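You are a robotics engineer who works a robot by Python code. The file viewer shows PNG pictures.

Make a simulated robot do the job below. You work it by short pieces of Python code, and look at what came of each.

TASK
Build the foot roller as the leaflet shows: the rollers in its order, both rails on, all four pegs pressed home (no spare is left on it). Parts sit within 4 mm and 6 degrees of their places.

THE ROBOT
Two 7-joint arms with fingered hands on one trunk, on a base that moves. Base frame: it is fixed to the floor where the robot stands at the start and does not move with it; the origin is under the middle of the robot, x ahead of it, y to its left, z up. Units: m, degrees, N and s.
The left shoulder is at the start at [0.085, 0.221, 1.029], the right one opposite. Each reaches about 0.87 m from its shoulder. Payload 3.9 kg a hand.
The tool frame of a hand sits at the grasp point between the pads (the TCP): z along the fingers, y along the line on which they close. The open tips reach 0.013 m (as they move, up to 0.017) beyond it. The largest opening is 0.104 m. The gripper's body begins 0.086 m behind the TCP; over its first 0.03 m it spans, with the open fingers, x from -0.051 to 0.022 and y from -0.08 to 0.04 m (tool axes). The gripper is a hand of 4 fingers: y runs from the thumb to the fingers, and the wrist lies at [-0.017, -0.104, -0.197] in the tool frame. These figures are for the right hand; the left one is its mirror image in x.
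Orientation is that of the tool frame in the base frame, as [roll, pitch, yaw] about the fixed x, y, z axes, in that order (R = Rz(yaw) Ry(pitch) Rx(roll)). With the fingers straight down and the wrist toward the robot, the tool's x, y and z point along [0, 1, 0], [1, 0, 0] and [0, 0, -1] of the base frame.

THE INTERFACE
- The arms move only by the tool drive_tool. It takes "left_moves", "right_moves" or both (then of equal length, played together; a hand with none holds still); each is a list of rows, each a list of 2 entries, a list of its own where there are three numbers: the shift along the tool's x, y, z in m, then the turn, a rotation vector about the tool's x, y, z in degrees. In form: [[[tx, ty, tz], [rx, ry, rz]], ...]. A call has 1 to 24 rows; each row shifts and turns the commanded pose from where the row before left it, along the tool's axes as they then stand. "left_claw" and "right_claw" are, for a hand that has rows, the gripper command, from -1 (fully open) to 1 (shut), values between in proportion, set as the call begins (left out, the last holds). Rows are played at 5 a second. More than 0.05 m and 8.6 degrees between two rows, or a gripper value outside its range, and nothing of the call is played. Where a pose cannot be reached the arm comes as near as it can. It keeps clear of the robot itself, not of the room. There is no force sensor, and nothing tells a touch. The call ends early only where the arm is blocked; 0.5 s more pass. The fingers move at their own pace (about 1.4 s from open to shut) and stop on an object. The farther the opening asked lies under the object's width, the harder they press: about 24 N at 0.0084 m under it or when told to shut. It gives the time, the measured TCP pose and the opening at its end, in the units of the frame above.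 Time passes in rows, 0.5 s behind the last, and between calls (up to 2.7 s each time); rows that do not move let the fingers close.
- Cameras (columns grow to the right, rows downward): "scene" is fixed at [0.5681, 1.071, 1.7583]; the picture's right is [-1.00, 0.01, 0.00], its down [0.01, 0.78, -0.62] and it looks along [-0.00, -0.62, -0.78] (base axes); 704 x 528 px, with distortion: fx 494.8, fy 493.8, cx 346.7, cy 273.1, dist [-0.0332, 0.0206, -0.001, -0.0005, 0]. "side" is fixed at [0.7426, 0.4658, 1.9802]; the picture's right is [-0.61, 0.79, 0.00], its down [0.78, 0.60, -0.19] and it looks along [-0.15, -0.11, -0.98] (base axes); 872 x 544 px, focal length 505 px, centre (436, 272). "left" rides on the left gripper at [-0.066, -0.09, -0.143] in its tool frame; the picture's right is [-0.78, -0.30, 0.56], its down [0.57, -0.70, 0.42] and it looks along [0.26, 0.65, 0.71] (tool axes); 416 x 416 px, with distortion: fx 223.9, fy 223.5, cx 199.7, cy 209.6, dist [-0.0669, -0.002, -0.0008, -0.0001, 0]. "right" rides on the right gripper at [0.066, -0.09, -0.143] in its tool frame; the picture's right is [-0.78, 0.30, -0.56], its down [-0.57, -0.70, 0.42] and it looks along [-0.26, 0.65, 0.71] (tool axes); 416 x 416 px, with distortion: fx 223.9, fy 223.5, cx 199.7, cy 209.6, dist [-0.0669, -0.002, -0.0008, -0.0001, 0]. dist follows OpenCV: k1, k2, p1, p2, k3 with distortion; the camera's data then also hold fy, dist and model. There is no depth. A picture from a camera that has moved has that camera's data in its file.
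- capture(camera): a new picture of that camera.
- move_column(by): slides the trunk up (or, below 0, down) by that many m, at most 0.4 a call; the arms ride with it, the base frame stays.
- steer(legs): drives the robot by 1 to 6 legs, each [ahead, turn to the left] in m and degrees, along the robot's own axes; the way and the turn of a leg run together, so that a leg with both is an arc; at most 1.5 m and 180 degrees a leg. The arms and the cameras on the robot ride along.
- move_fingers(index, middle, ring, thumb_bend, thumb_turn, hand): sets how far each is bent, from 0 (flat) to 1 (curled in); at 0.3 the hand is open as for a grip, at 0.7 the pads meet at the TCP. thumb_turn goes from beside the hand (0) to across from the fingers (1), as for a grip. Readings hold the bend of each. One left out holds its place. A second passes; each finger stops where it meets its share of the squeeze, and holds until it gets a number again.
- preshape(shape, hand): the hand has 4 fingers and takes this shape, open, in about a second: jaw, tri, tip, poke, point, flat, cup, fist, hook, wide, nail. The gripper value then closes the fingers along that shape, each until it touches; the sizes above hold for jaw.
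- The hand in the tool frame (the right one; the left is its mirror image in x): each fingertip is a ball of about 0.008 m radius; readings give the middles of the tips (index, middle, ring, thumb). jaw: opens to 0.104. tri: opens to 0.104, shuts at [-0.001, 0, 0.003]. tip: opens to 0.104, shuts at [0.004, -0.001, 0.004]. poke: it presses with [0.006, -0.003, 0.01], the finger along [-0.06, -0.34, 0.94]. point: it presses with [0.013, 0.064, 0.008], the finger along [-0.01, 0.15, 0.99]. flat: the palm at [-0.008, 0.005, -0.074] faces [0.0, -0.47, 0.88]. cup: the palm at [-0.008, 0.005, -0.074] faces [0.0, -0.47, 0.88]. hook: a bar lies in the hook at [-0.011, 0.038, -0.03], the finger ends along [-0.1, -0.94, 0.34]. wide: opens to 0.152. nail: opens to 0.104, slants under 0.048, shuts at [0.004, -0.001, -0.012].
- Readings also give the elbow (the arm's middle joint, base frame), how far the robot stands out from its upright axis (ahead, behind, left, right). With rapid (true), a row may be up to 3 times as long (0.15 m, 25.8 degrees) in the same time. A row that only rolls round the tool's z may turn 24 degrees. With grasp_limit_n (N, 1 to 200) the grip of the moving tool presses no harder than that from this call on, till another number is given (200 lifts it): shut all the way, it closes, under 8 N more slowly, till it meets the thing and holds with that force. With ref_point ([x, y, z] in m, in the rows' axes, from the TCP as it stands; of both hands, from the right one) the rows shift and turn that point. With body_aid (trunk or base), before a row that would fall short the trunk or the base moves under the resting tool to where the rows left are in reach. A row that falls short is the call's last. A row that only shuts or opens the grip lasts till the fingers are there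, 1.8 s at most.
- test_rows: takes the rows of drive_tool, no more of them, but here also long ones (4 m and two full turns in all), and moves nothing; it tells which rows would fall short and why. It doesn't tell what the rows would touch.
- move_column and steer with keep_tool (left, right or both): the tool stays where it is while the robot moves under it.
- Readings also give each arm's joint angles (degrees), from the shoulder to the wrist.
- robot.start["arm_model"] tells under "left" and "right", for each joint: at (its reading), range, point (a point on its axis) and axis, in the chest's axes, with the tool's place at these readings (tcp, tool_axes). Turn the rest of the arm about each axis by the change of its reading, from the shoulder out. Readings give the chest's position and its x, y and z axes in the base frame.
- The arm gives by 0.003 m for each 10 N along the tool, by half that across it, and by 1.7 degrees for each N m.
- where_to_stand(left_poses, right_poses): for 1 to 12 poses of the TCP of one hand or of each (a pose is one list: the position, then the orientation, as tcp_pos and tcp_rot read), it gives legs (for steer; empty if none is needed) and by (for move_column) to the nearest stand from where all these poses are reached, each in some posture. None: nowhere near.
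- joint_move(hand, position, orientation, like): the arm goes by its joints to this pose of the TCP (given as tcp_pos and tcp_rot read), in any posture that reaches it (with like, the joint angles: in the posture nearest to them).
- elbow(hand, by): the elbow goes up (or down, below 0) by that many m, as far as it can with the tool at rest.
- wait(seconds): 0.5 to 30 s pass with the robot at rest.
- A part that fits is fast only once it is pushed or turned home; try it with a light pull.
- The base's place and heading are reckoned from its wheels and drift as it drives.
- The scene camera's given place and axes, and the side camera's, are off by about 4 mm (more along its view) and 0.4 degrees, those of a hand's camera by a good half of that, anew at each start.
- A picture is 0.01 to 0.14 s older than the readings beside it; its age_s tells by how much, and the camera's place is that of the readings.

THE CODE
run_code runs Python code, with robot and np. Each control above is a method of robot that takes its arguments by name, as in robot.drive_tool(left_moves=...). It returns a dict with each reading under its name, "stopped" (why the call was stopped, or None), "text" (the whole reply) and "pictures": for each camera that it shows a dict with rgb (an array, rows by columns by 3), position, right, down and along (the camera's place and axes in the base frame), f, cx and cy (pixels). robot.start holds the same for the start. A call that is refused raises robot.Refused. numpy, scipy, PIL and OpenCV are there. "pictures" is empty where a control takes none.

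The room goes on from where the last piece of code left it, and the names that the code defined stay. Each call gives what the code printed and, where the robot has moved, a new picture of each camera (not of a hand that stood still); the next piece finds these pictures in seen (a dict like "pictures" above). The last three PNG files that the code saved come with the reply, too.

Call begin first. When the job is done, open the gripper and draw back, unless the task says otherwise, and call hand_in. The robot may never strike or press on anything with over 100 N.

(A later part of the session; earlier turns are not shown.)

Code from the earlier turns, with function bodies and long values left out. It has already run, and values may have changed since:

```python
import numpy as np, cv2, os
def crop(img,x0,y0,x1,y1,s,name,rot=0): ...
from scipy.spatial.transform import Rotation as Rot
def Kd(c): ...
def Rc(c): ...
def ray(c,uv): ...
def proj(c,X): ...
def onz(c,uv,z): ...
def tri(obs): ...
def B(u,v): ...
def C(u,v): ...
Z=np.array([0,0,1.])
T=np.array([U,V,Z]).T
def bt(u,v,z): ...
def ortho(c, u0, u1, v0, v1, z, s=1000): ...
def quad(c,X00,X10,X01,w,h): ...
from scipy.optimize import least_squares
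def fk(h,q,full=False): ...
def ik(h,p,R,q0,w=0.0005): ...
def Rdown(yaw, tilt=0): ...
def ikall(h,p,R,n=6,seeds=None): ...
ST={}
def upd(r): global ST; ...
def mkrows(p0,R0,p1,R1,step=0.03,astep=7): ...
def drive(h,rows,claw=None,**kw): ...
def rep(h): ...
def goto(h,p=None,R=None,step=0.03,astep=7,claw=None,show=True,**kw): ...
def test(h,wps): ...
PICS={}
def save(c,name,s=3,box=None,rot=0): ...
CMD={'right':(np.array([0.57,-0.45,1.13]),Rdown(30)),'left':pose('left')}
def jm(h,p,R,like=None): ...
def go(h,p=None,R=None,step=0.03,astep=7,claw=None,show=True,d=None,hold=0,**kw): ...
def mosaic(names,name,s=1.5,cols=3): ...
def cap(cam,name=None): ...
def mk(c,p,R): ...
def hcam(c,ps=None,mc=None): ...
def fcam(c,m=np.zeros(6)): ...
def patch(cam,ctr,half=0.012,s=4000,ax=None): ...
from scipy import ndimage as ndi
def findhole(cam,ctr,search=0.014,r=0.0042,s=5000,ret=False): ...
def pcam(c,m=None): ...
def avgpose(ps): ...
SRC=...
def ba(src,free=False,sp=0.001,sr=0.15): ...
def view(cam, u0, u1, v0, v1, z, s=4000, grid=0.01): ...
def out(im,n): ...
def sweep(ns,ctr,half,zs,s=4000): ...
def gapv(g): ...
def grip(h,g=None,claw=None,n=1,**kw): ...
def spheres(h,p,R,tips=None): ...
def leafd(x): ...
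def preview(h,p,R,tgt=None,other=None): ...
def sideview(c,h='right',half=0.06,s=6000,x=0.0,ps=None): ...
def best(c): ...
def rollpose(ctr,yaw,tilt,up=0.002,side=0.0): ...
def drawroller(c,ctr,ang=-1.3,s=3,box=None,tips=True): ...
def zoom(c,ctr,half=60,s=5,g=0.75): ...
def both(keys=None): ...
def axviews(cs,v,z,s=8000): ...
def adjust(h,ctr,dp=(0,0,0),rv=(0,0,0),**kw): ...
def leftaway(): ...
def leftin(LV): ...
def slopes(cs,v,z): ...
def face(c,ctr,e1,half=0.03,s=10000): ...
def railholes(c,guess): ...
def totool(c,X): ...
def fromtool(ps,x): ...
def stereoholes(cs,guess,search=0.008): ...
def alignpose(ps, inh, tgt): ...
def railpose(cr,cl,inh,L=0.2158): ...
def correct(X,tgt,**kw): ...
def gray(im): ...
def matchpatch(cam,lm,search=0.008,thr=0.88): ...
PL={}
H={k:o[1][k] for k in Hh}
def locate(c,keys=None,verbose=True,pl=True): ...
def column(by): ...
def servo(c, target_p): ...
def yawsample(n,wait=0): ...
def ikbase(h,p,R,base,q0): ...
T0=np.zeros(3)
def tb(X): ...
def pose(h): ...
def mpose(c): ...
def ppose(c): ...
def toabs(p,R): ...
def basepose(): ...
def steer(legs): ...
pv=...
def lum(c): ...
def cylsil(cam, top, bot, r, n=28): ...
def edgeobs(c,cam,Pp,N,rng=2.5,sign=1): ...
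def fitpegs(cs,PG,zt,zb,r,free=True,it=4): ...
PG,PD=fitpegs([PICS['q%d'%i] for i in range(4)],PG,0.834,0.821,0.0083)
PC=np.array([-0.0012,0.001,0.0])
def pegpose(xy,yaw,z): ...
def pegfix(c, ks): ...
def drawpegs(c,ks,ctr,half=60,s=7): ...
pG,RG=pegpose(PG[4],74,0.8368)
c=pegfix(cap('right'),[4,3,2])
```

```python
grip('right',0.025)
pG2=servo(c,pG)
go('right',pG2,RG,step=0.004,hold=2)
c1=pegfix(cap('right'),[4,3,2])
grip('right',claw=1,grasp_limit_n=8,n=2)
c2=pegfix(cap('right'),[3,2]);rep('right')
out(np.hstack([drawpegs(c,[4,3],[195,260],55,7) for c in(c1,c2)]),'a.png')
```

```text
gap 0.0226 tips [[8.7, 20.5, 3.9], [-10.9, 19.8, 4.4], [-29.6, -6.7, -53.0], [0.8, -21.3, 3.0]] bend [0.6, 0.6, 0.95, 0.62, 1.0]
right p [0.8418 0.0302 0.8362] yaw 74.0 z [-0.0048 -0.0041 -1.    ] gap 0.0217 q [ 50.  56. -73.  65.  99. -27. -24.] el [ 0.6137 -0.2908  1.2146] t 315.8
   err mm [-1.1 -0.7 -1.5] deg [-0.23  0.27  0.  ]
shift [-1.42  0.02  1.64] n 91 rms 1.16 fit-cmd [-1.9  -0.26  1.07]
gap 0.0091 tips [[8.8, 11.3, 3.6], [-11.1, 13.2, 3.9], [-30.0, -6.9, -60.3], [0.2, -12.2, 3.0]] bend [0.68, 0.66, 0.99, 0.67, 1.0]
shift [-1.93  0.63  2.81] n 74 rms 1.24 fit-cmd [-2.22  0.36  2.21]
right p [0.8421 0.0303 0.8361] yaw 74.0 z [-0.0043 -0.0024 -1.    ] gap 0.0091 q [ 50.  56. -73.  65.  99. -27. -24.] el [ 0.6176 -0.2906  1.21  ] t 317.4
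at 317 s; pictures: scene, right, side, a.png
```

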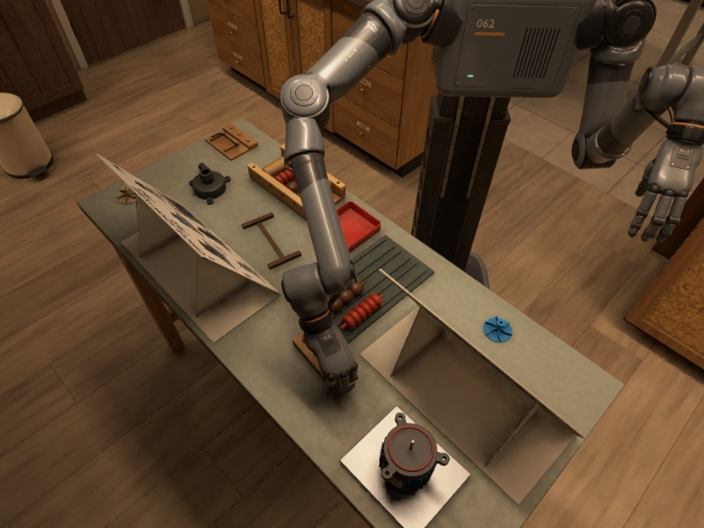

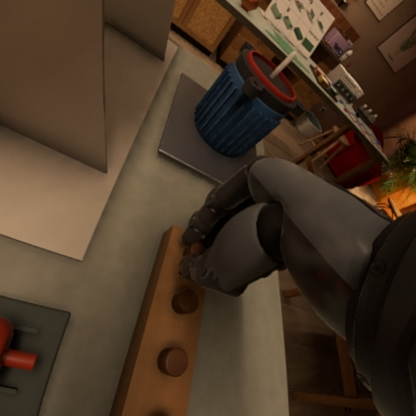

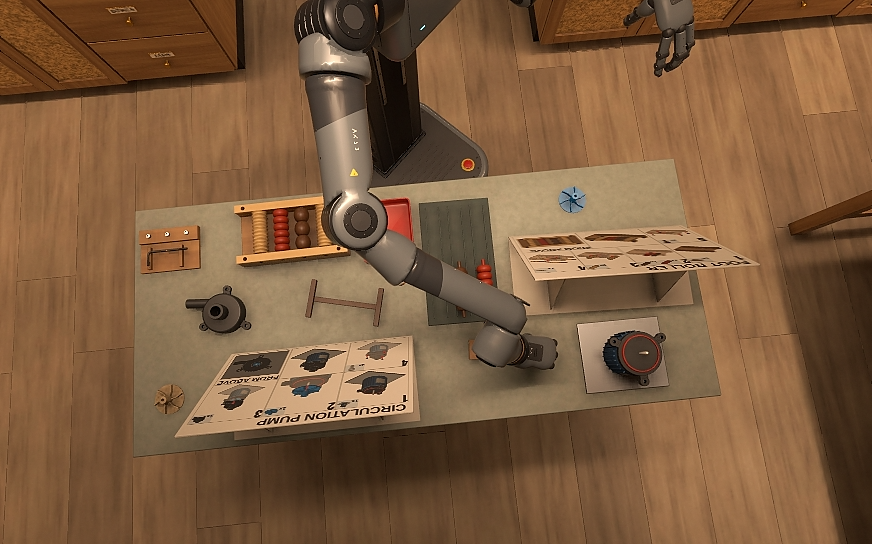

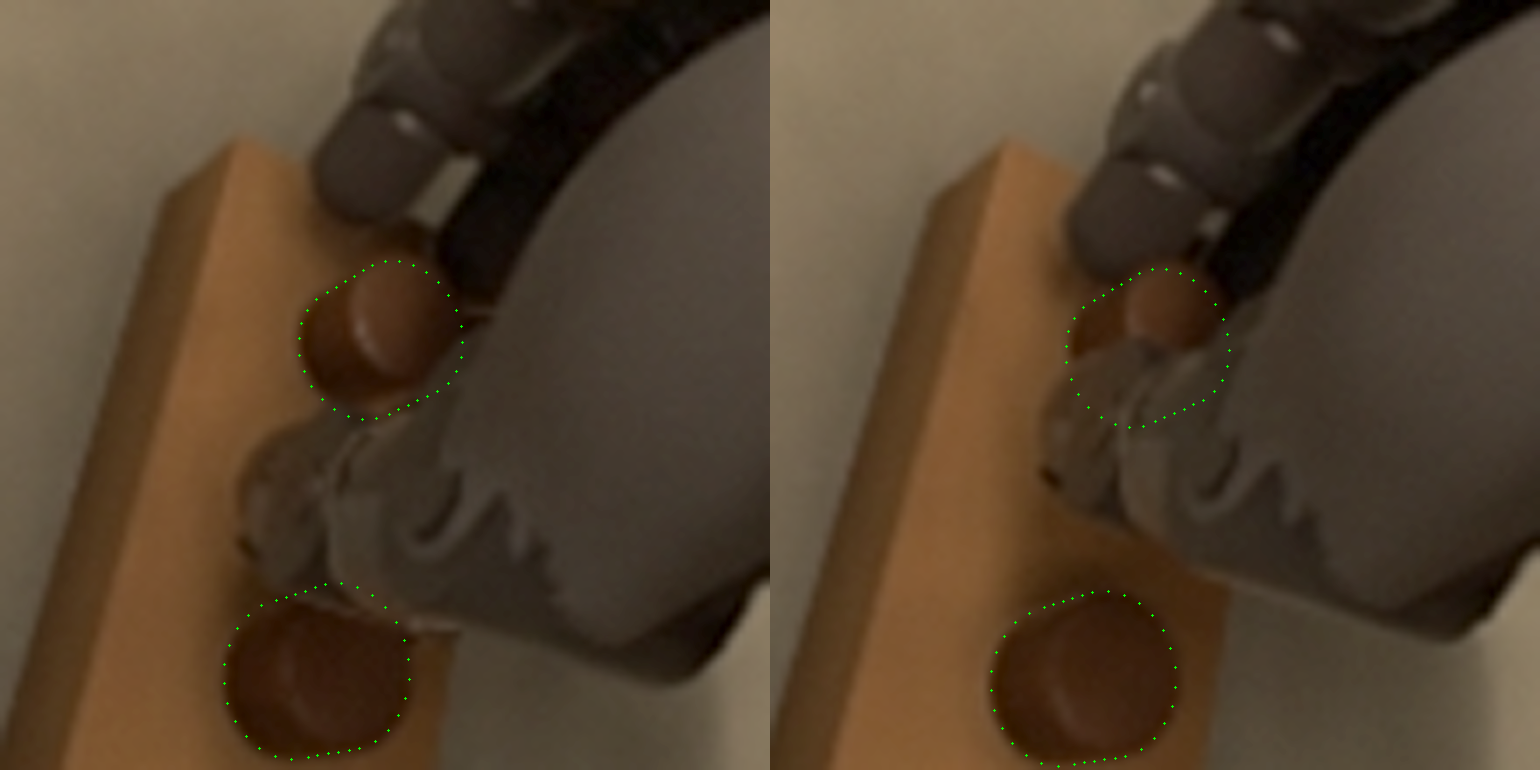

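```python
go('right',d=[0,0,0.012],step=0.003,hold=1,show=False);c1=best(cap('right'))
go('right',d=[0,0,0.023],step=0.005,hold=1);c2=best(cap('right'));print(ST['right_fingertips'])
out(np.hstack([zoom(c,[195,260],55,7) for c in(c1,c2)]),'a.png')
sc=cap('scene');save(sc,'b.png',8,(300,330,390,410))
```

```text
right p [0.8419 0.0307 0.8703] yaw 74.0 z [-0.0026 -0.0029 -1.    ] gap 0.009 q [ 53.  61. -75.  72.  98. -28. -19.] el [ 0.6222 -0.3016  1.2355] t 319.8
   err mm [-1.  -0.3 -2.4] deg [-0.16  0.15  0.  ]
[[0.0088, 0.0113, 0.0036], [-0.0111, 0.0132, 0.0039], [-0.0302, -0.0051, -0.0637], [0.0002, -0.0122, 0.003]]
at 320 s; pictures: scene, right, side, a.png, b.png
```

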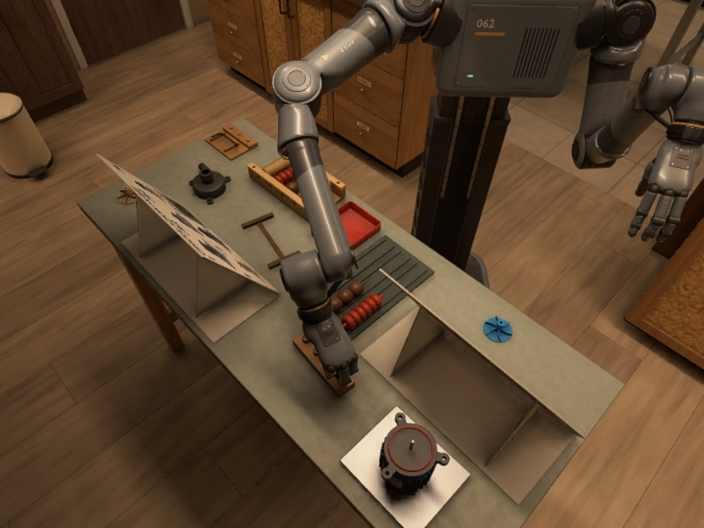

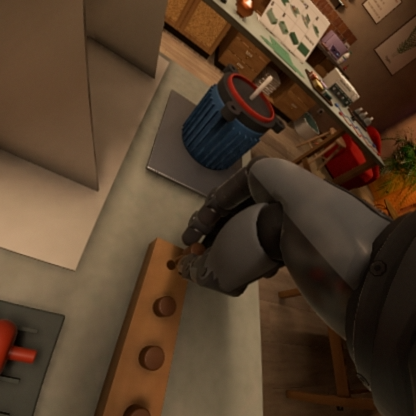

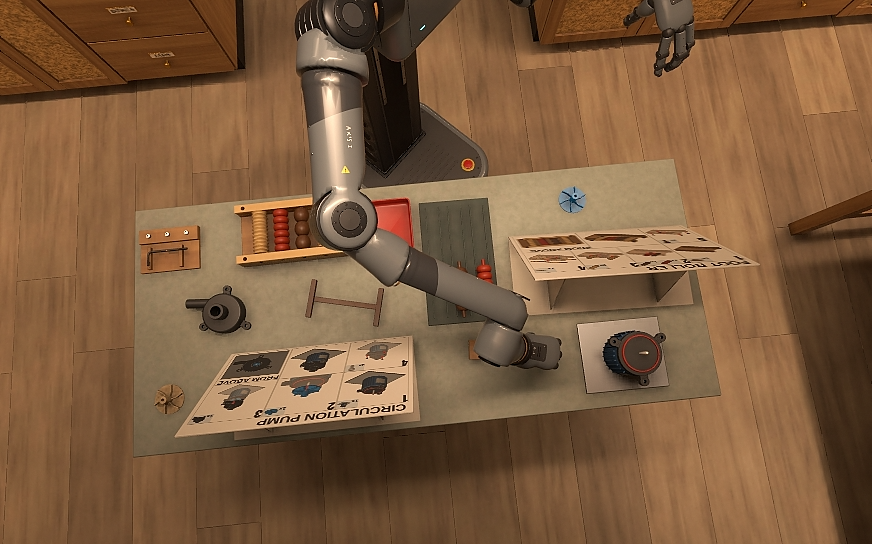

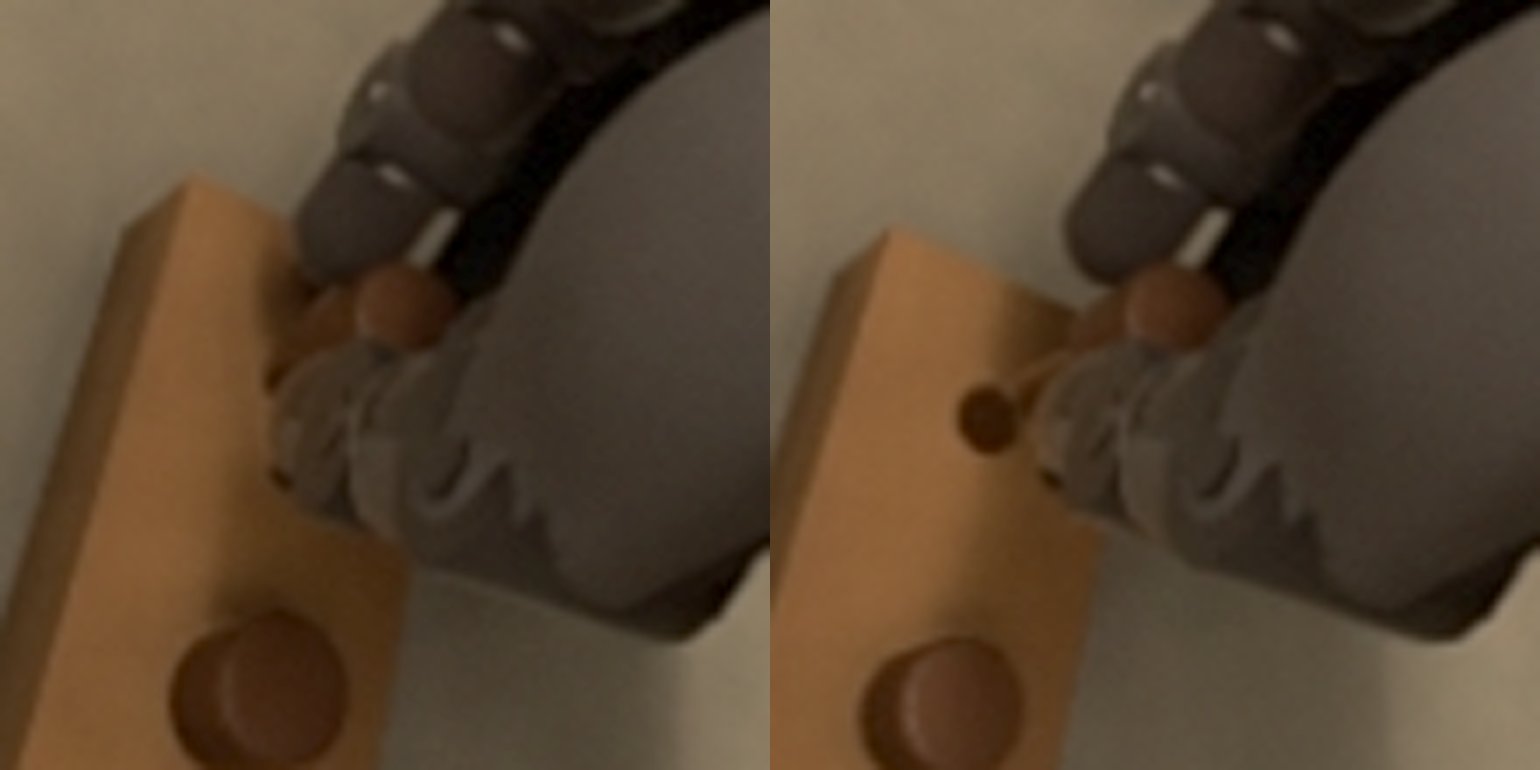

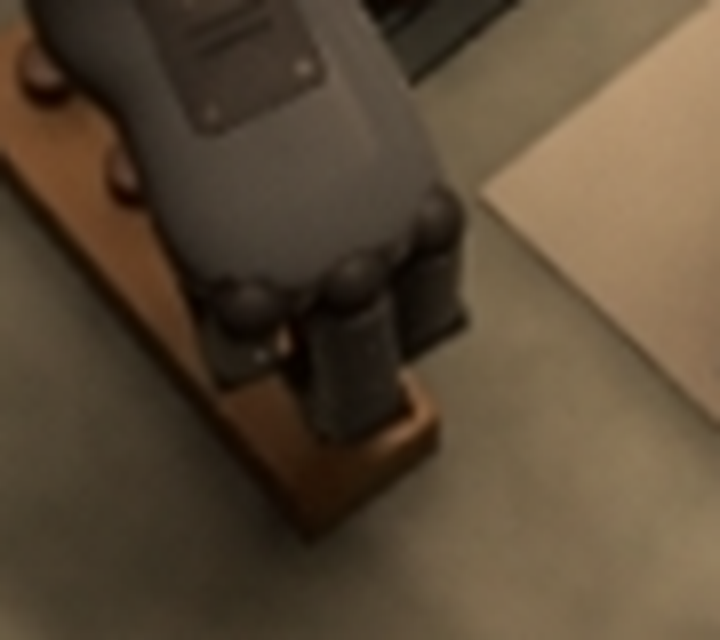

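```python
def register(c,keys):
    # planar correction of the table frame from one located picture
    global T,T0
    base=SRC['pm'](c);c['fit']=base;pf=base
    for sr,pr in((0.02,0.02),(0.004,0.006)):
        cam=hcam(c,pf);ob=[]
        for k in keys:
            uv=proj(cam,H[k])[0]
            if not(8<uv[0]<408 and 8<uv[1]<408): continue
            f=findhole(cam,H[k],search=sr)
            if f and f['res']<0.0004: ob.append((k,H[k],f['uv']))
        for k,lm in PL.items():
            m=matchpatch(cam,lm,pr,0.92)
            if m: ob.append((k,lm['X'],m[0]))
        def ps(d):
            Q=Rot.from_rotvec([0,0,d[2]]).as_matrix();return base[0]+[d[0],d[1],d[3]],Q@base[1]
        s=least_squares(lambda d:np.r_[np.concatenate([(proj(hcam(c,ps(d)),X)[0]-uv)/0.3 for k,X,uv in ob]),d[3]/0.0005],np.zeros(4),x_scale=0.001,loss='soft_l1');pf=ps(s.x)
    d=s.x;print('register by',[k for k,*_ in ob],'shift mm',(d[:2]*1000).round(1),'yaw',np.degrees(d[2]).round(2),'dz',(d[3]*1000).round(1),'rms',np.sqrt(np.mean(s.fun**2)).round(2))
    if len(ob)<4: print('too few');return
    Q=Rot.from_rotvec([0,0,d[2]]).as_matrix();t=base[0]+[d[0],d[1],0]-Q@base[0]   # new = Q old + t
    Tn=T@Q.T;T0=T0-Tn@t;T=Tn
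    for h in CMD: CMD[h]=(Q@CMD[h][0]+t,Q@CMD[h][1])
    c['cmd']=CMD[c['cam']]
go('right',(0.81,-0.06,0.92),Rdown(70),step=0.02,show=False)
go('right',(0.70,-0.11,0.97),Rdown(69),step=0.02)
r=steer([[-0.10,0],[0,-44.5]])
c=cap('right');register(c,['nL','nR','gL','gR']);print(basepose(),ST['right_fingertips'])
```

```text
right p [ 0.7001 -0.1096  0.9678] yaw 69.1 z [ 0.001  -0.0023 -1.    ] gap 0.0084 q [ 34. 106. -74. 128.  49. -15.  37.] el [ 0.553  -0.4737  1.3708] t 323.6
   err mm [ 0.1  0.4 -2.2] deg [-0.13 -0.06  0.1 ]
base [ 0.0583 -0.2377 -0.8   ]
left p [ 0.5004 -0.027   1.103 ] yaw -19.9 z [ 0.0049 -0.0018 -1.    ] gap 0.104 q [   7.    7.   -0.  144.   18. -113.   -2.] el [0.1985 0.014  1.0218] t 327.2
right p [ 0.5139 -0.5932  0.9696] yaw 24.9 z [ 0.  0. -1.] gap 0.0089 q [ 34. 106. -74. 128.  50. -15.  37.] el [ 0.1561 -0.7482  1.3686] t 327.2
register by ['nR', 'gL', 'gR', 'p0', 'p1', 'p2', 'p3', 'p4', 'p5', 'p6', 'p7', 'p8', 'p9', 'p13', 'p15'] shift mm [-1.2 -1.2] yaw -0.04 dz -0.6 rms 0.34
(np.float64(0.057337347803222895), np.float64(-0.238592591810964), np.float64(-0.839430792942224)) [[0.0088, 0.0113, 0.0036], [-0.0114, 0.012, 0.0032], [-0.0304, -0.0038, -0.0652], [0.0014, -0.0136, 0.0023]]
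at 327 s; pictures: scene, right, left, side
```

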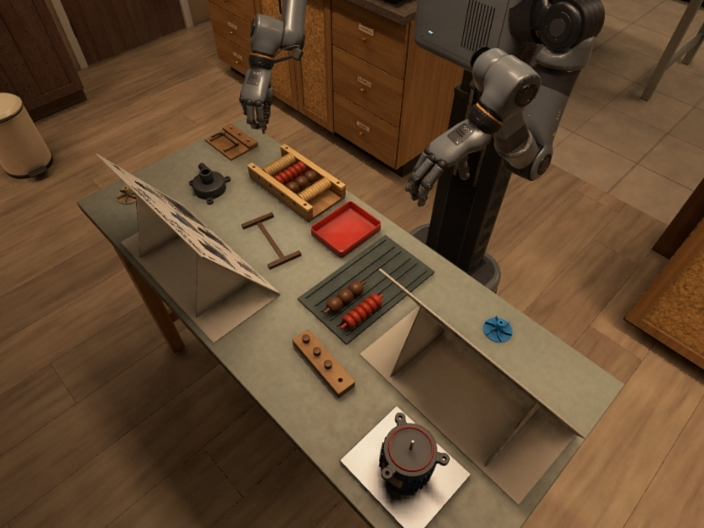

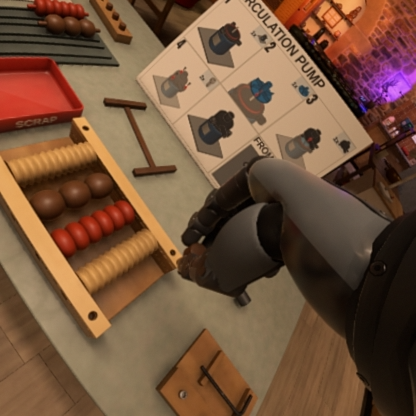

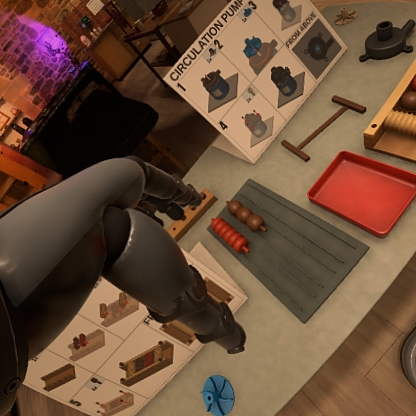

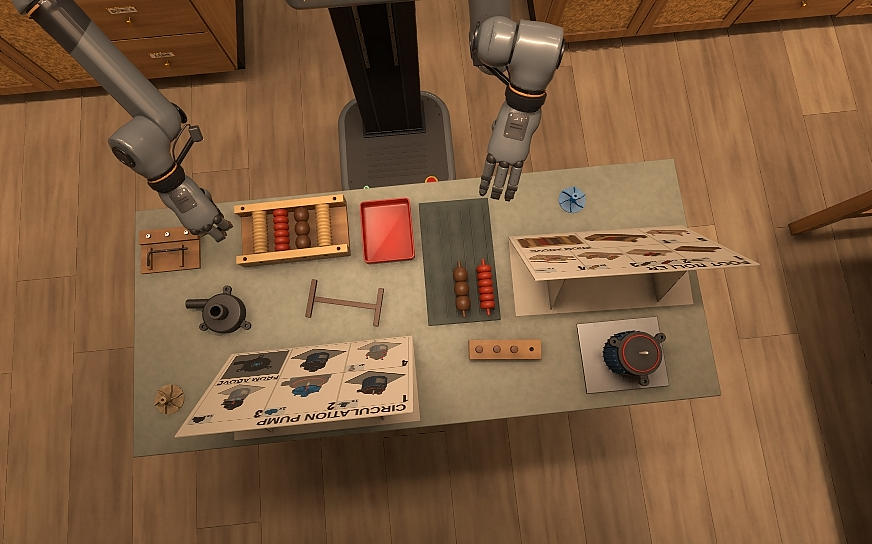

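```python
HL=['nL','nR','gL','gR']
pM=np.array([0.54,-0.49,0.955])
go('right',pM,Rdown(10),step=0.02,hold=1)
go('left',(0.56,-0.2,1.0),Rdown(-50,10),show=False)
LS=((0.65,-0.425,0.93),Rdown(-62,32));preview('left',*LS,[pM-[0,0,0.02]]);preview('left',*LS,[pM-[0,0,0.02]],other=(pM,Rdown(75)))
go('left',(0.62,-0.33,0.96),Rdown(-62,22),show=False)
go('left',*LS,hold=2)
crA,clA=both(HL)
def pegview(cl,ps,half=0.022,s=16000,zc=0.014):
    cam=hcam(cl);p,R=ps;ctr=p+R@np.array([0,0,zc]);w=ctr-cam['position'];e2=R[:,2];e1=np.cross(e2,w);e1/=np.linalg.norm(e1)
    im=patch(cam,ctr,half,s,ax=(e1,e2))[0];im=np.clip(255*(im/255.)**0.6,0,255).astype(np.uint8);n=im.shape[0]
    for k in range(-10,11):
        x=int(round((n-1)/2+k*0.002*s));cv2.line(im,(x,n-8),(x,n),(0,255,255),1);cv2.line(im,(0,x),(8,x),(0,255,255),1)
        if k%2==0: cv2.putText(im,'%d'%(k*2),(x-8,n-12),0,0.4,(0,255,255),1);cv2.putText(im,'%d'%round(zc*1000+k*2),(10,x+4),0,0.4,(0,255,255),1)
    print('right-hand axis in tool',(e1@R).round(3),'view dir in tool',(w@R/np.linalg.norm(w)).round(3));return im
a=pegview(clA,crA['fit'])
go('right',pM,Rdown(75),astep=5,hold=2)
crB,clB=both(HL)
out(np.hstack([a,pegview(clB,crB['fit'])]),'a.png')
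```

```text
right p [ 0.5395 -0.4884  0.9541] yaw 10.3 z [-0. -0. -1.] gap 0.0083 q [ 30.  86. -66. 130.  23. -43.  71.] el [ 0.2055 -0.749   1.2797] t 328.9
   err mm [-0.5  1.6 -0.9] deg [-0.    0.    0.26]
cam [ 0.521 -0.324  1.002] lowest 0.888 leaf 0.127 otherhand 0.064 px [[343.0, 146.0]] dist 0.180
cam [ 0.521 -0.324  1.002] lowest 0.888 leaf 0.127 otherhand 0.052 px [[343.0, 146.0]] dist 0.180
left p [ 0.6502 -0.4244  0.9302] yaw -62.1 z [ 0.2421 -0.4664 -0.8508] gap 0.104 q [ 35.  12. -50.  79.  50. -23. -17.] el [ 0.3203 -0.0073  1.0766] t 333.8
   err mm [0.2 0.6 0.2] deg [ 0.17  0.32 -0.24]
right by gL gR p3 p5 p6 p7 p8 p9 p13 shift [0.32 0.95 0.55] rms 0.40 max 0.9 fit-cmd [-0.5  2.1 -0.3]
left by gL gR p1 p3 p11 shift [-0.07  1.3   0.47] rms 0.39 max 1.0 fit-cmd [0.2 2.1 0.3]
right-hand axis in tool [ 0.074 -0.997 -0.   ] view dir in tool [-0.935 -0.069  0.348]
right p [ 0.5394 -0.4907  0.9533] yaw 75.1 z [-0.002  0.006 -1.   ] gap 0.0083 q [ 54.  84. -74. 114. 115. -40. -53.] el [ 0.2495 -0.7328  1.3143] t 336.8
   err mm [-0.6 -0.7 -1.7] deg [0.34 0.12 0.06]
right by nL nR gL gR p5 p11 p15 shift [ 0.55  0.97 -0.07] rms 0.51 max 1.3 fit-cmd [-0.2  0.5 -1.5]
left by gL gR p1 p3 p11 shift [ 0.42  1.25 -0.38] rms 0.36 max 0.9 fit-cmd [ 1.   2.  -0.4]
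right-hand axis in tool [ 0.936 -0.353 -0.   ] view dir in tool [-0.332 -0.879  0.343]
at 337 s; pictures: scene, right, left, side, a.png
```

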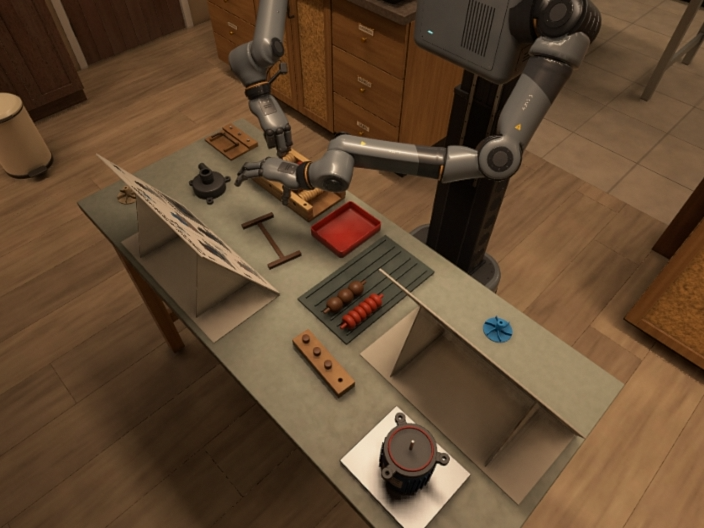

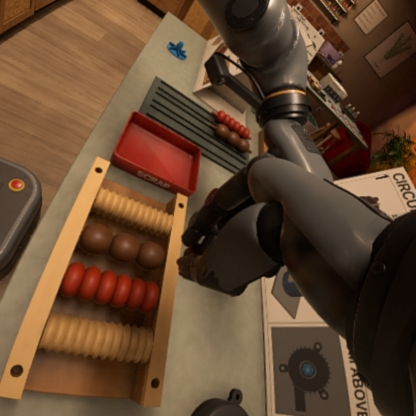

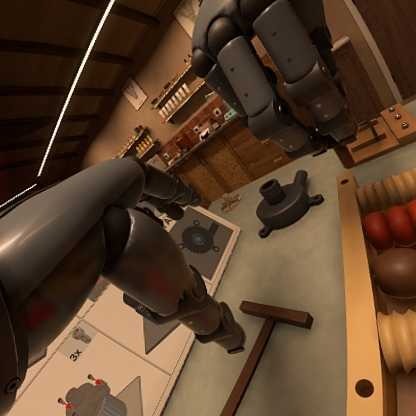

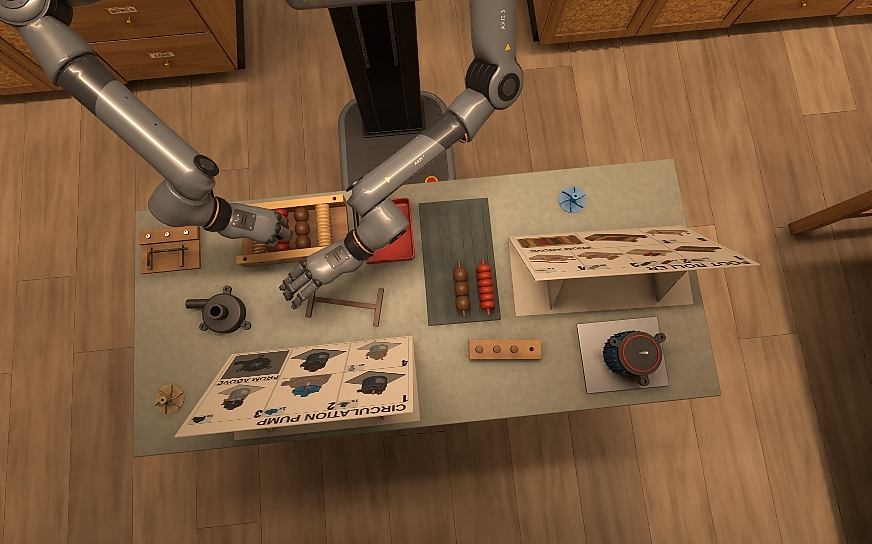

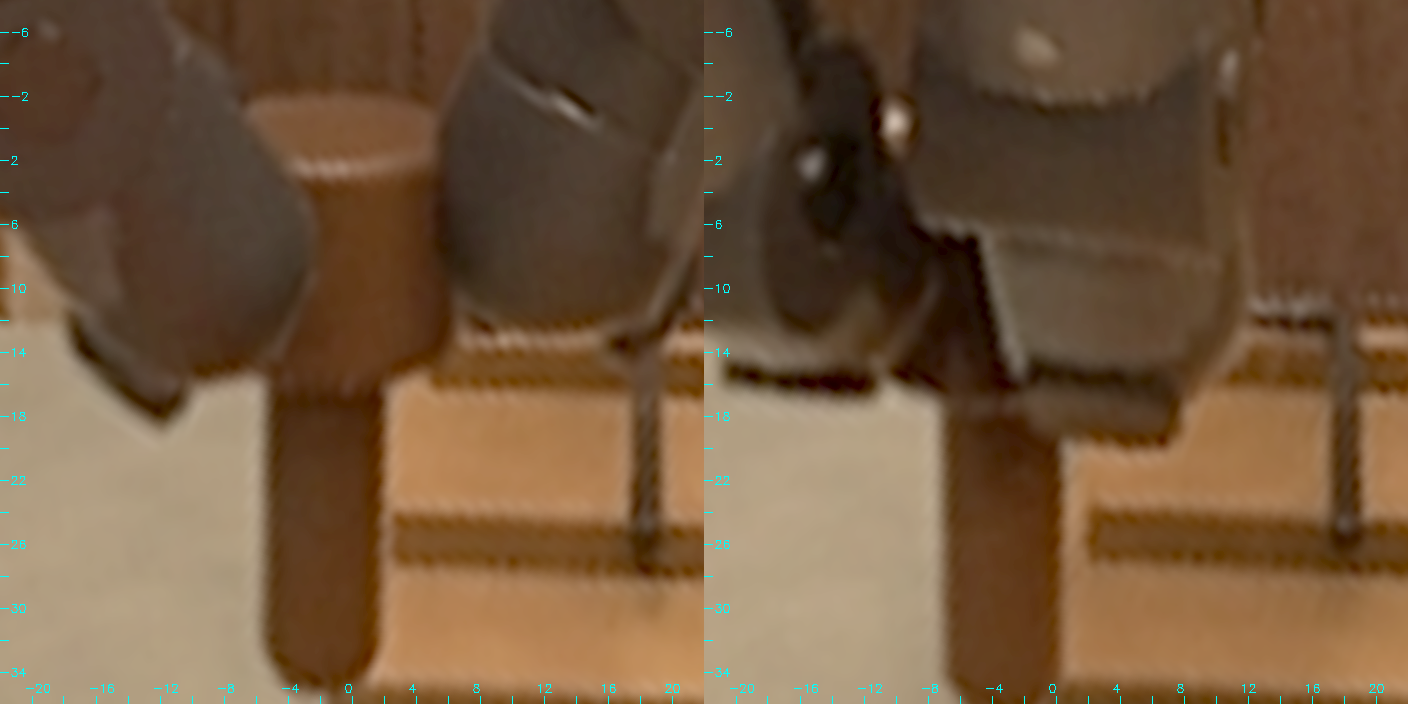

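```python
def solvetip(e1A,a,e1B,b): return np.linalg.solve(np.array([e1A[:2],e1B[:2]]),[a,b])
TIP=np.array([-0.00295,0.0015,0.034])
def holepose(k,yaw,hgt,tip=None,R=None):
    R=Rdown(yaw) if R is None else R;return H[k]+[0,0,hgt]-R@(TIP if tip is None else tip),R
def leftview(k,yaw=-62,tilt=30,back=0.165,z=0.925,du=0.11,dv=0.065): return np.array([H[k][0]+du,H[k][1]+dv,z]),Rdown(yaw,tilt)
go('right',pM,Rdown(10),astep=5,show=False)
pI,RI=holepose('gL',10,0.003)
for LV in[((0.66,-0.29,0.92),Rdown(-70,28)),((0.67,-0.30,0.915),Rdown(-72,30)),((0.65,-0.27,0.915),Rdown(-75,30))]:
    preview('left',*LV,[H[k] for k in('gL','gR','nL','nR')],other=(pI,RI));preview('left',*LV,other=(pI+[0,0,0.05],RI));test('left',[LV])
```

```text
cam [ 0.549 -0.177  1.002] lowest 0.881 leaf 0.092 otherhand 0.042 px [[339.0, 208.0], [310.0, 135.0], [484.0, 145.0], [386.0, 92.0]] dist 0.249
cam [ 0.549 -0.177  1.002] lowest 0.881 leaf 0.092 otherhand 0.047
every row is in reach
left fingertips at the last pose, as now bent (base frame): [[0.72, 0.211, 0.944], [0.731, 0.231, 0.944], [0.74, 0.253, 0.948], [0.631, 0.268, 0.89]]
cam [ 0.562 -0.181  0.992] lowest 0.874 leaf 0.088 otherhand 0.046 px [[348.0, 207.0], [312.0, 139.0], [494.0, 138.0], [388.0, 93.0]] dist 0.240
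cam [ 0.562 -0.181  0.992] lowest 0.874 leaf 0.088 otherhand 0.052
every row is in reach
left fingertips at the last pose, as now bent (base frame): [[0.732, 0.209, 0.941], [0.744, 0.229, 0.941], [0.754, 0.251, 0.944], [0.646, 0.269, 0.883]]
cam [ 0.548 -0.145  0.992] lowest 0.874 leaf 0.064 otherhand 0.040 px [[315.0, 200.0], [291.0, 145.0], [439.0, 137.0], [356.0, 104.0]] dist 0.270
cam [ 0.548 -0.145  0.992] lowest 0.874 leaf 0.064 otherhand 0.046
every row is in reach
left fingertips at the last pose, as now bent (base frame): [[0.695, 0.215, 0.941], [0.708, 0.234, 0.941], [0.719, 0.256, 0.944], [0.613, 0.28, 0.883]]
at 340 s; pictures: scene, right, side
```

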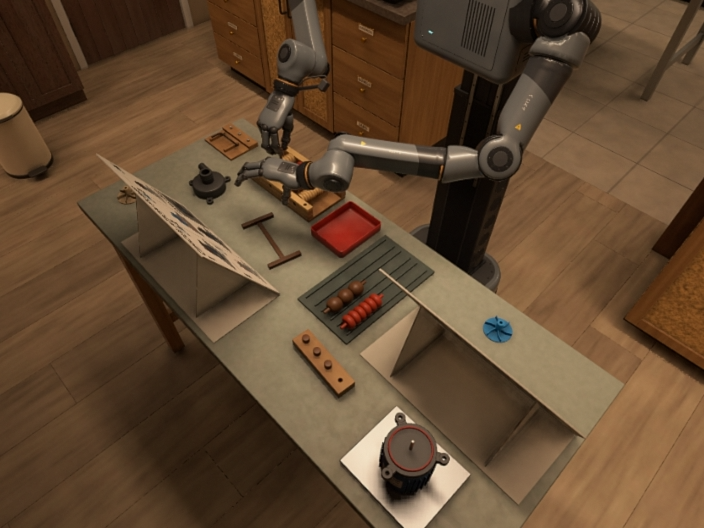

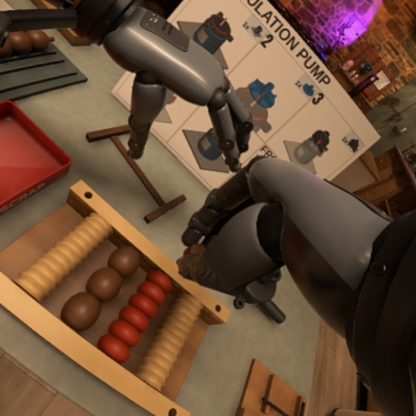

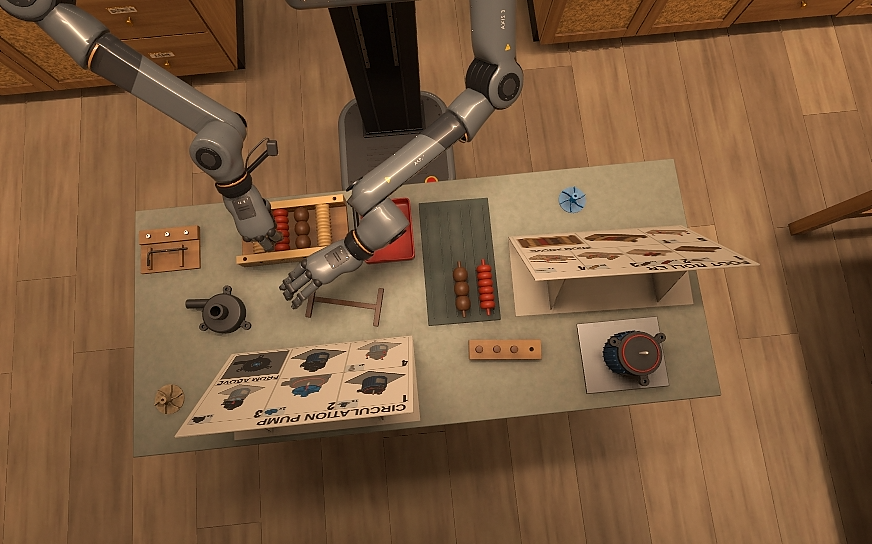

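```python
LV=((0.67,-0.30,0.915),Rdown(-72,30));go('left',*LV,step=0.02,hold=1)
go('right',pI+[0,0,0.04],RI,step=0.02,show=False)
go('right',pI+[0,0,0.003],RI,step=0.008,hold=2)
def tiperr(cr,k): return (fromtool(cr['fit'],TIP)-H[k])*1000
def holeview(cl,k,half=0.022,s=16000):
    cam=hcam(cl);ctr=H[k]+[0,0,0.008];w=ctr-cam['position'];e2=-Z;e1=np.cross(e2,w);e1/=np.linalg.norm(e1)
    im=patch(cam,ctr,half,s,ax=(e1,e2))[0];im=np.clip(255*(im/255.)**0.7,0,255).astype(np.uint8);n=im.shape[0]
    for k_ in range(-10,11):
        x=int(round((n-1)/2+k_*0.002*s));cv2.line(im,(x,n-8),(x,n),(0,255,255),1);cv2.line(im,(0,x),(8,x),(0,255,255),1)
        if k_%2==0: cv2.putText(im,'%d'%(k_*2),(x-8,n-12),0,0.4,(0,255,255),1);cv2.putText(im,'%d'%round(8-k_*2),(10,x+4),0,0.4,(0,255,255),1)
    for y in range(0,n,12): im[y:y+4,n//2]=(0,255,0)
    print('picture right =',e1.round(2),'view',(w/np.linalg.norm(w)).round(2));return im
oth=lambda k:[x for x in HL if x!=k]
cr,cl=both(oth('gL'));print('tip-hole mm',tiperr(cr,'gL').round(2))
out(np.hstack([holeview(cl,'gL'),holeview(cr,'gL')]),'a.png')
```

```text
left p [ 0.6701 -0.2984  0.9144] yaw -71.8 z [ 0.1512 -0.4782 -0.8651] gap 0.104 q [ 38.  28. -45.  78.  98. -35. -58.] el [0.3352 0.0695 1.1109] t 341.8
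   err mm [ 0.1  1.6 -0.6] deg [-0.19  0.25  0.06]
right p [ 0.566  -0.3709  0.8907] yaw 10.4 z [ 0.0017  0.0003 -1.    ] gap 0.0084 q [ 37.  59. -75. 116.  14. -56.  76.] el [ 0.2778 -0.6857  1.1811] t 345.1
   err mm [0.9 0.9 0. ] deg [ 0.02 -0.1   0.36]
right by nL gR p2 p6 p7 p8 p9 p13 shift [ 0.63  1.14 -0.03] rms 0.39 max 0.9 fit-cmd [ 0.8  1.5 -0.5]
left by nR gR p5 p15 shift [0.01 0.54 0.08] rms 0.38 max 0.6 fit-cmd [ 0.5  0.8 -1. ]
tip-hole mm [0.75 1.5  5.48]
picture right = [-1.   -0.02  0.  ] view [ 0.02 -0.83 -0.56]
picture right = [-0.45 -0.89  0.  ] view [ 0.49 -0.25 -0.84]
at 345 s; pictures: scene, right, left, side, a.png
```

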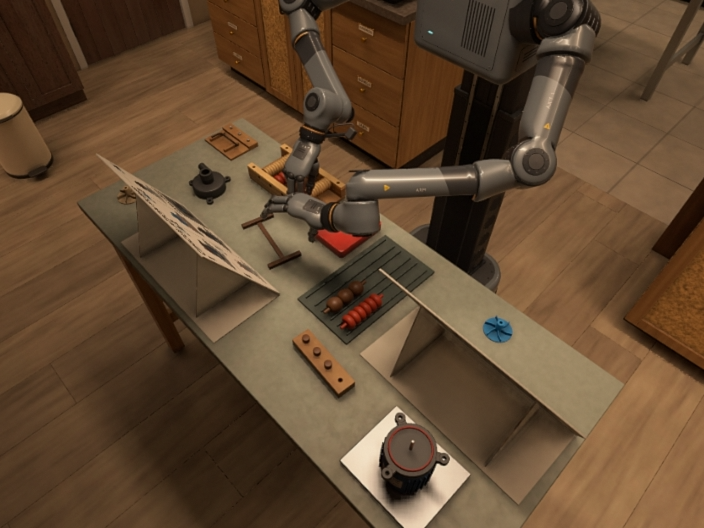

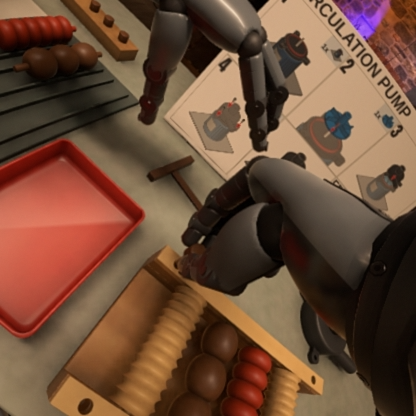

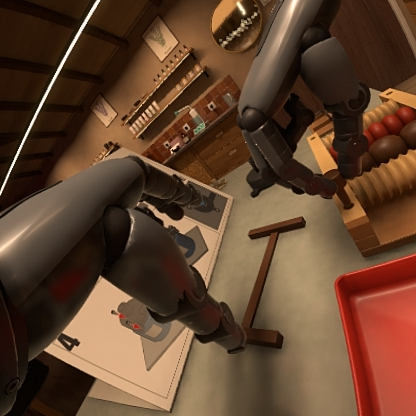

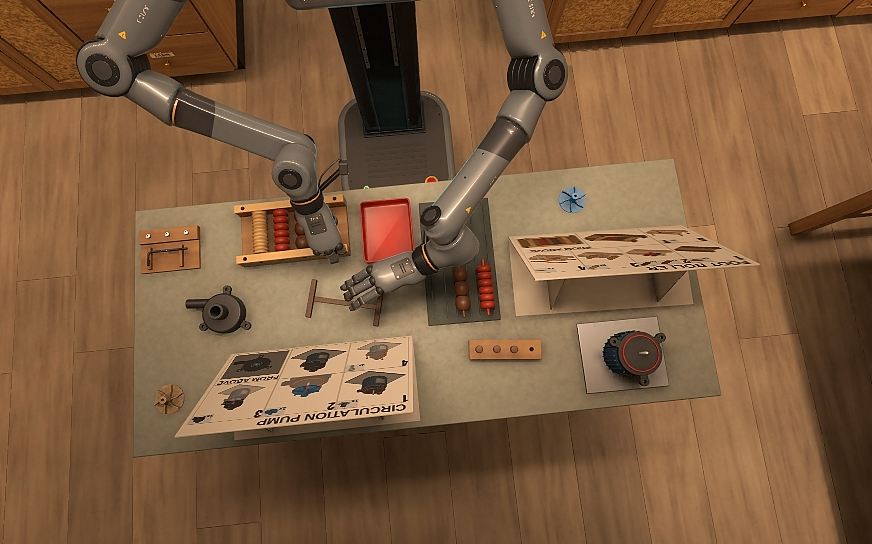

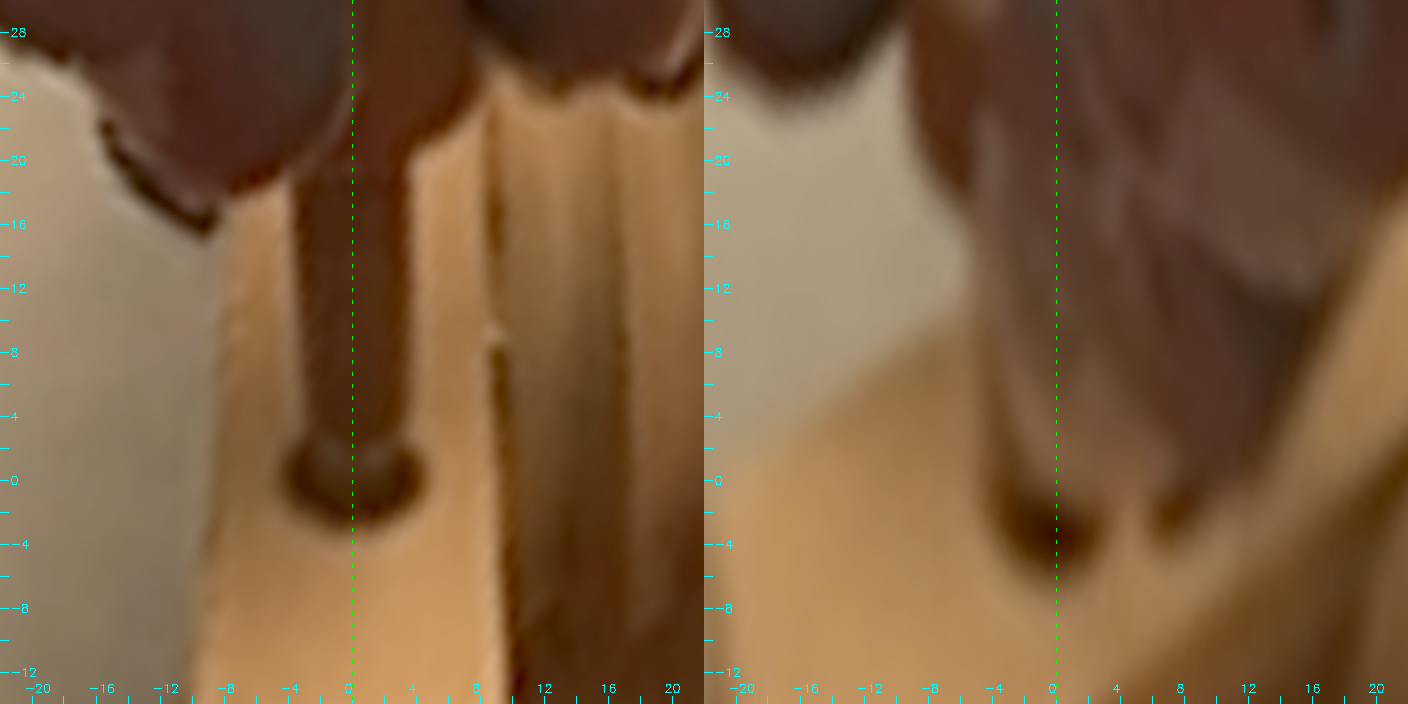

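```python
go('right',d=[0.0001,-0.0014,-0.004],step=0.002,hold=3,show=False)
cr,cl=both(oth('gL'));print('tip-hole mm',tiperr(cr,'gL').round(2))
out(np.hstack([holeview(cl,'gL'),holeview(cr,'gL')]),'a.png')
```

```text
right by gR p0 p2 p6 p7 p8 p9 p13 shift [0.9  0.11 0.2 ] rms 0.39 max 1.2 fit-cmd [ 0.7  0.6 -1.3]
left by nR gR p5 p15 shift [0.03 0.54 0.07] rms 0.43 max 0.7 fit-cmd [ 0.6  0.7 -1. ]
tip-hole mm [ 0.76 -0.79  0.67]
picture right = [-1.   -0.02  0.  ] view [ 0.02 -0.83 -0.56]
picture right = [-0.43 -0.9   0.  ] view [ 0.5  -0.24 -0.83]
at 346 s; pictures: scene, right, side, a.png
```

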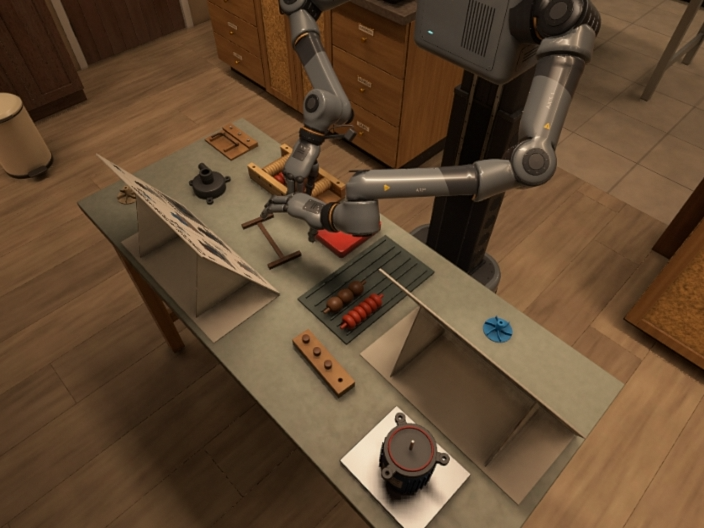

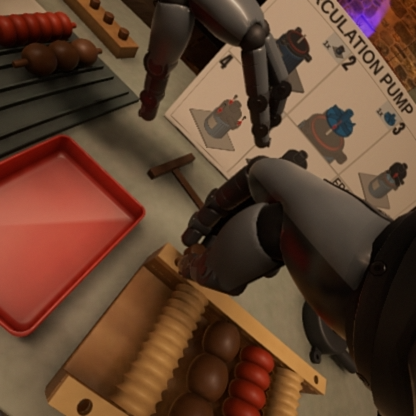

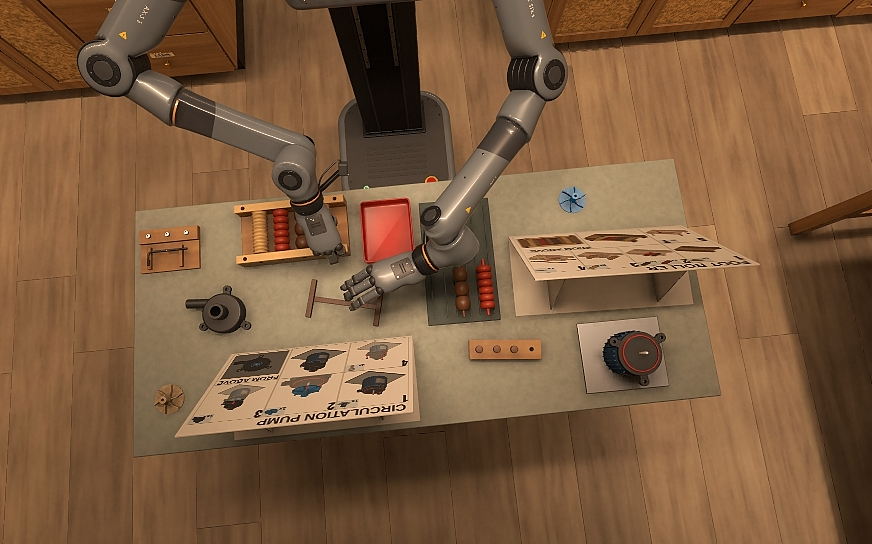

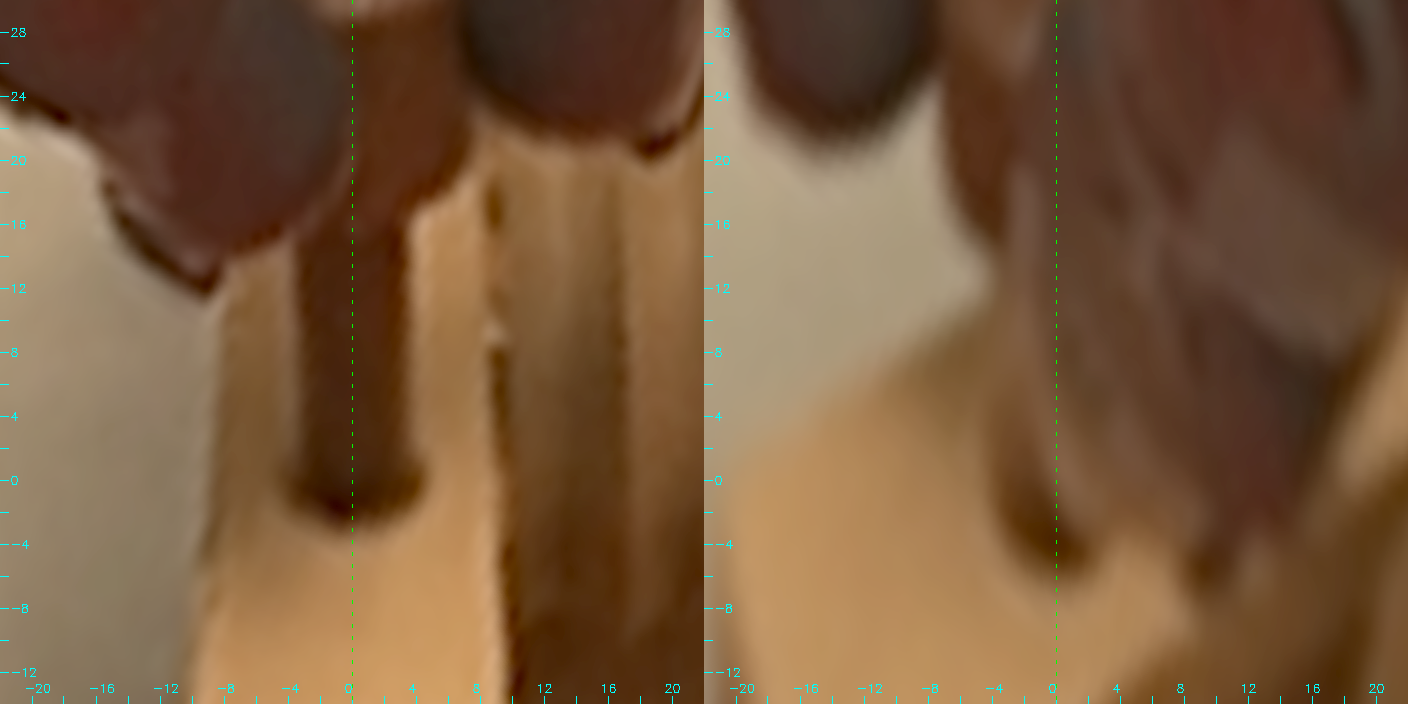

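```python
ims=[]
go('right',d=[0.0001,0.0005,-0.0005],hold=1,show=False)
for dz in(0.006,0.006):
    go('right',d=[0.0001,0,-dz],step=0.0015,hold=2,show=False)
    cr,cl=both(oth('gL'));print('tip-hole mm',tiperr(cr,'gL').round(2),ST['right_fingertips'])
    ims.append(np.hstack([holeview(cl,'gL',s=12000),zoom(cr,[195,255],33,8)]))
out(np.vstack(ims),'a.png')
```

```text
right by gR p0 p2 p6 p7 p8 p13 shift [ 0.79  0.39 -0.63] rms 0.26 max 0.5 fit-cmd [ 0.7  0.3 -0.6]
left by nR p5 p15 shift [-0.01  0.52 -0.  ] rms 0.36 max 0.8 fit-cmd [ 0.5  0.8 -1.1]
tip-hole mm [ 1.04 -0.61 -5.1 ] [[0.0079, 0.0117, 0.0044], [-0.0112, 0.0139, 0.0039], [-0.0304, -0.0038, -0.0652], [0.0, -0.0117, 0.0037]]
picture right = [-1.   -0.02  0.  ] view [ 0.02 -0.83 -0.56]
right by gR p0 p2 p6 p7 p13 shift [0.29 0.22 0.38] rms 0.27 max 0.6 fit-cmd [0.3 0.2 0.2]
left by nR p5 p15 shift [ 0.05  0.29 -0.03] rms 0.29 max 0.6 fit-cmd [ 0.3  0.6 -1. ]
tip-hole mm [  0.77  -0.72 -10.32] [[0.0079, 0.0117, 0.0044], [-0.0112, 0.0139, 0.0039], [-0.0304, -0.0038, -0.0652], [0.0, -0.0117, 0.0037]]
picture right = [-1.   -0.03  0.  ] view [ 0.02 -0.83 -0.56]
at 350 s; pictures: scene, right, side, a.png
```

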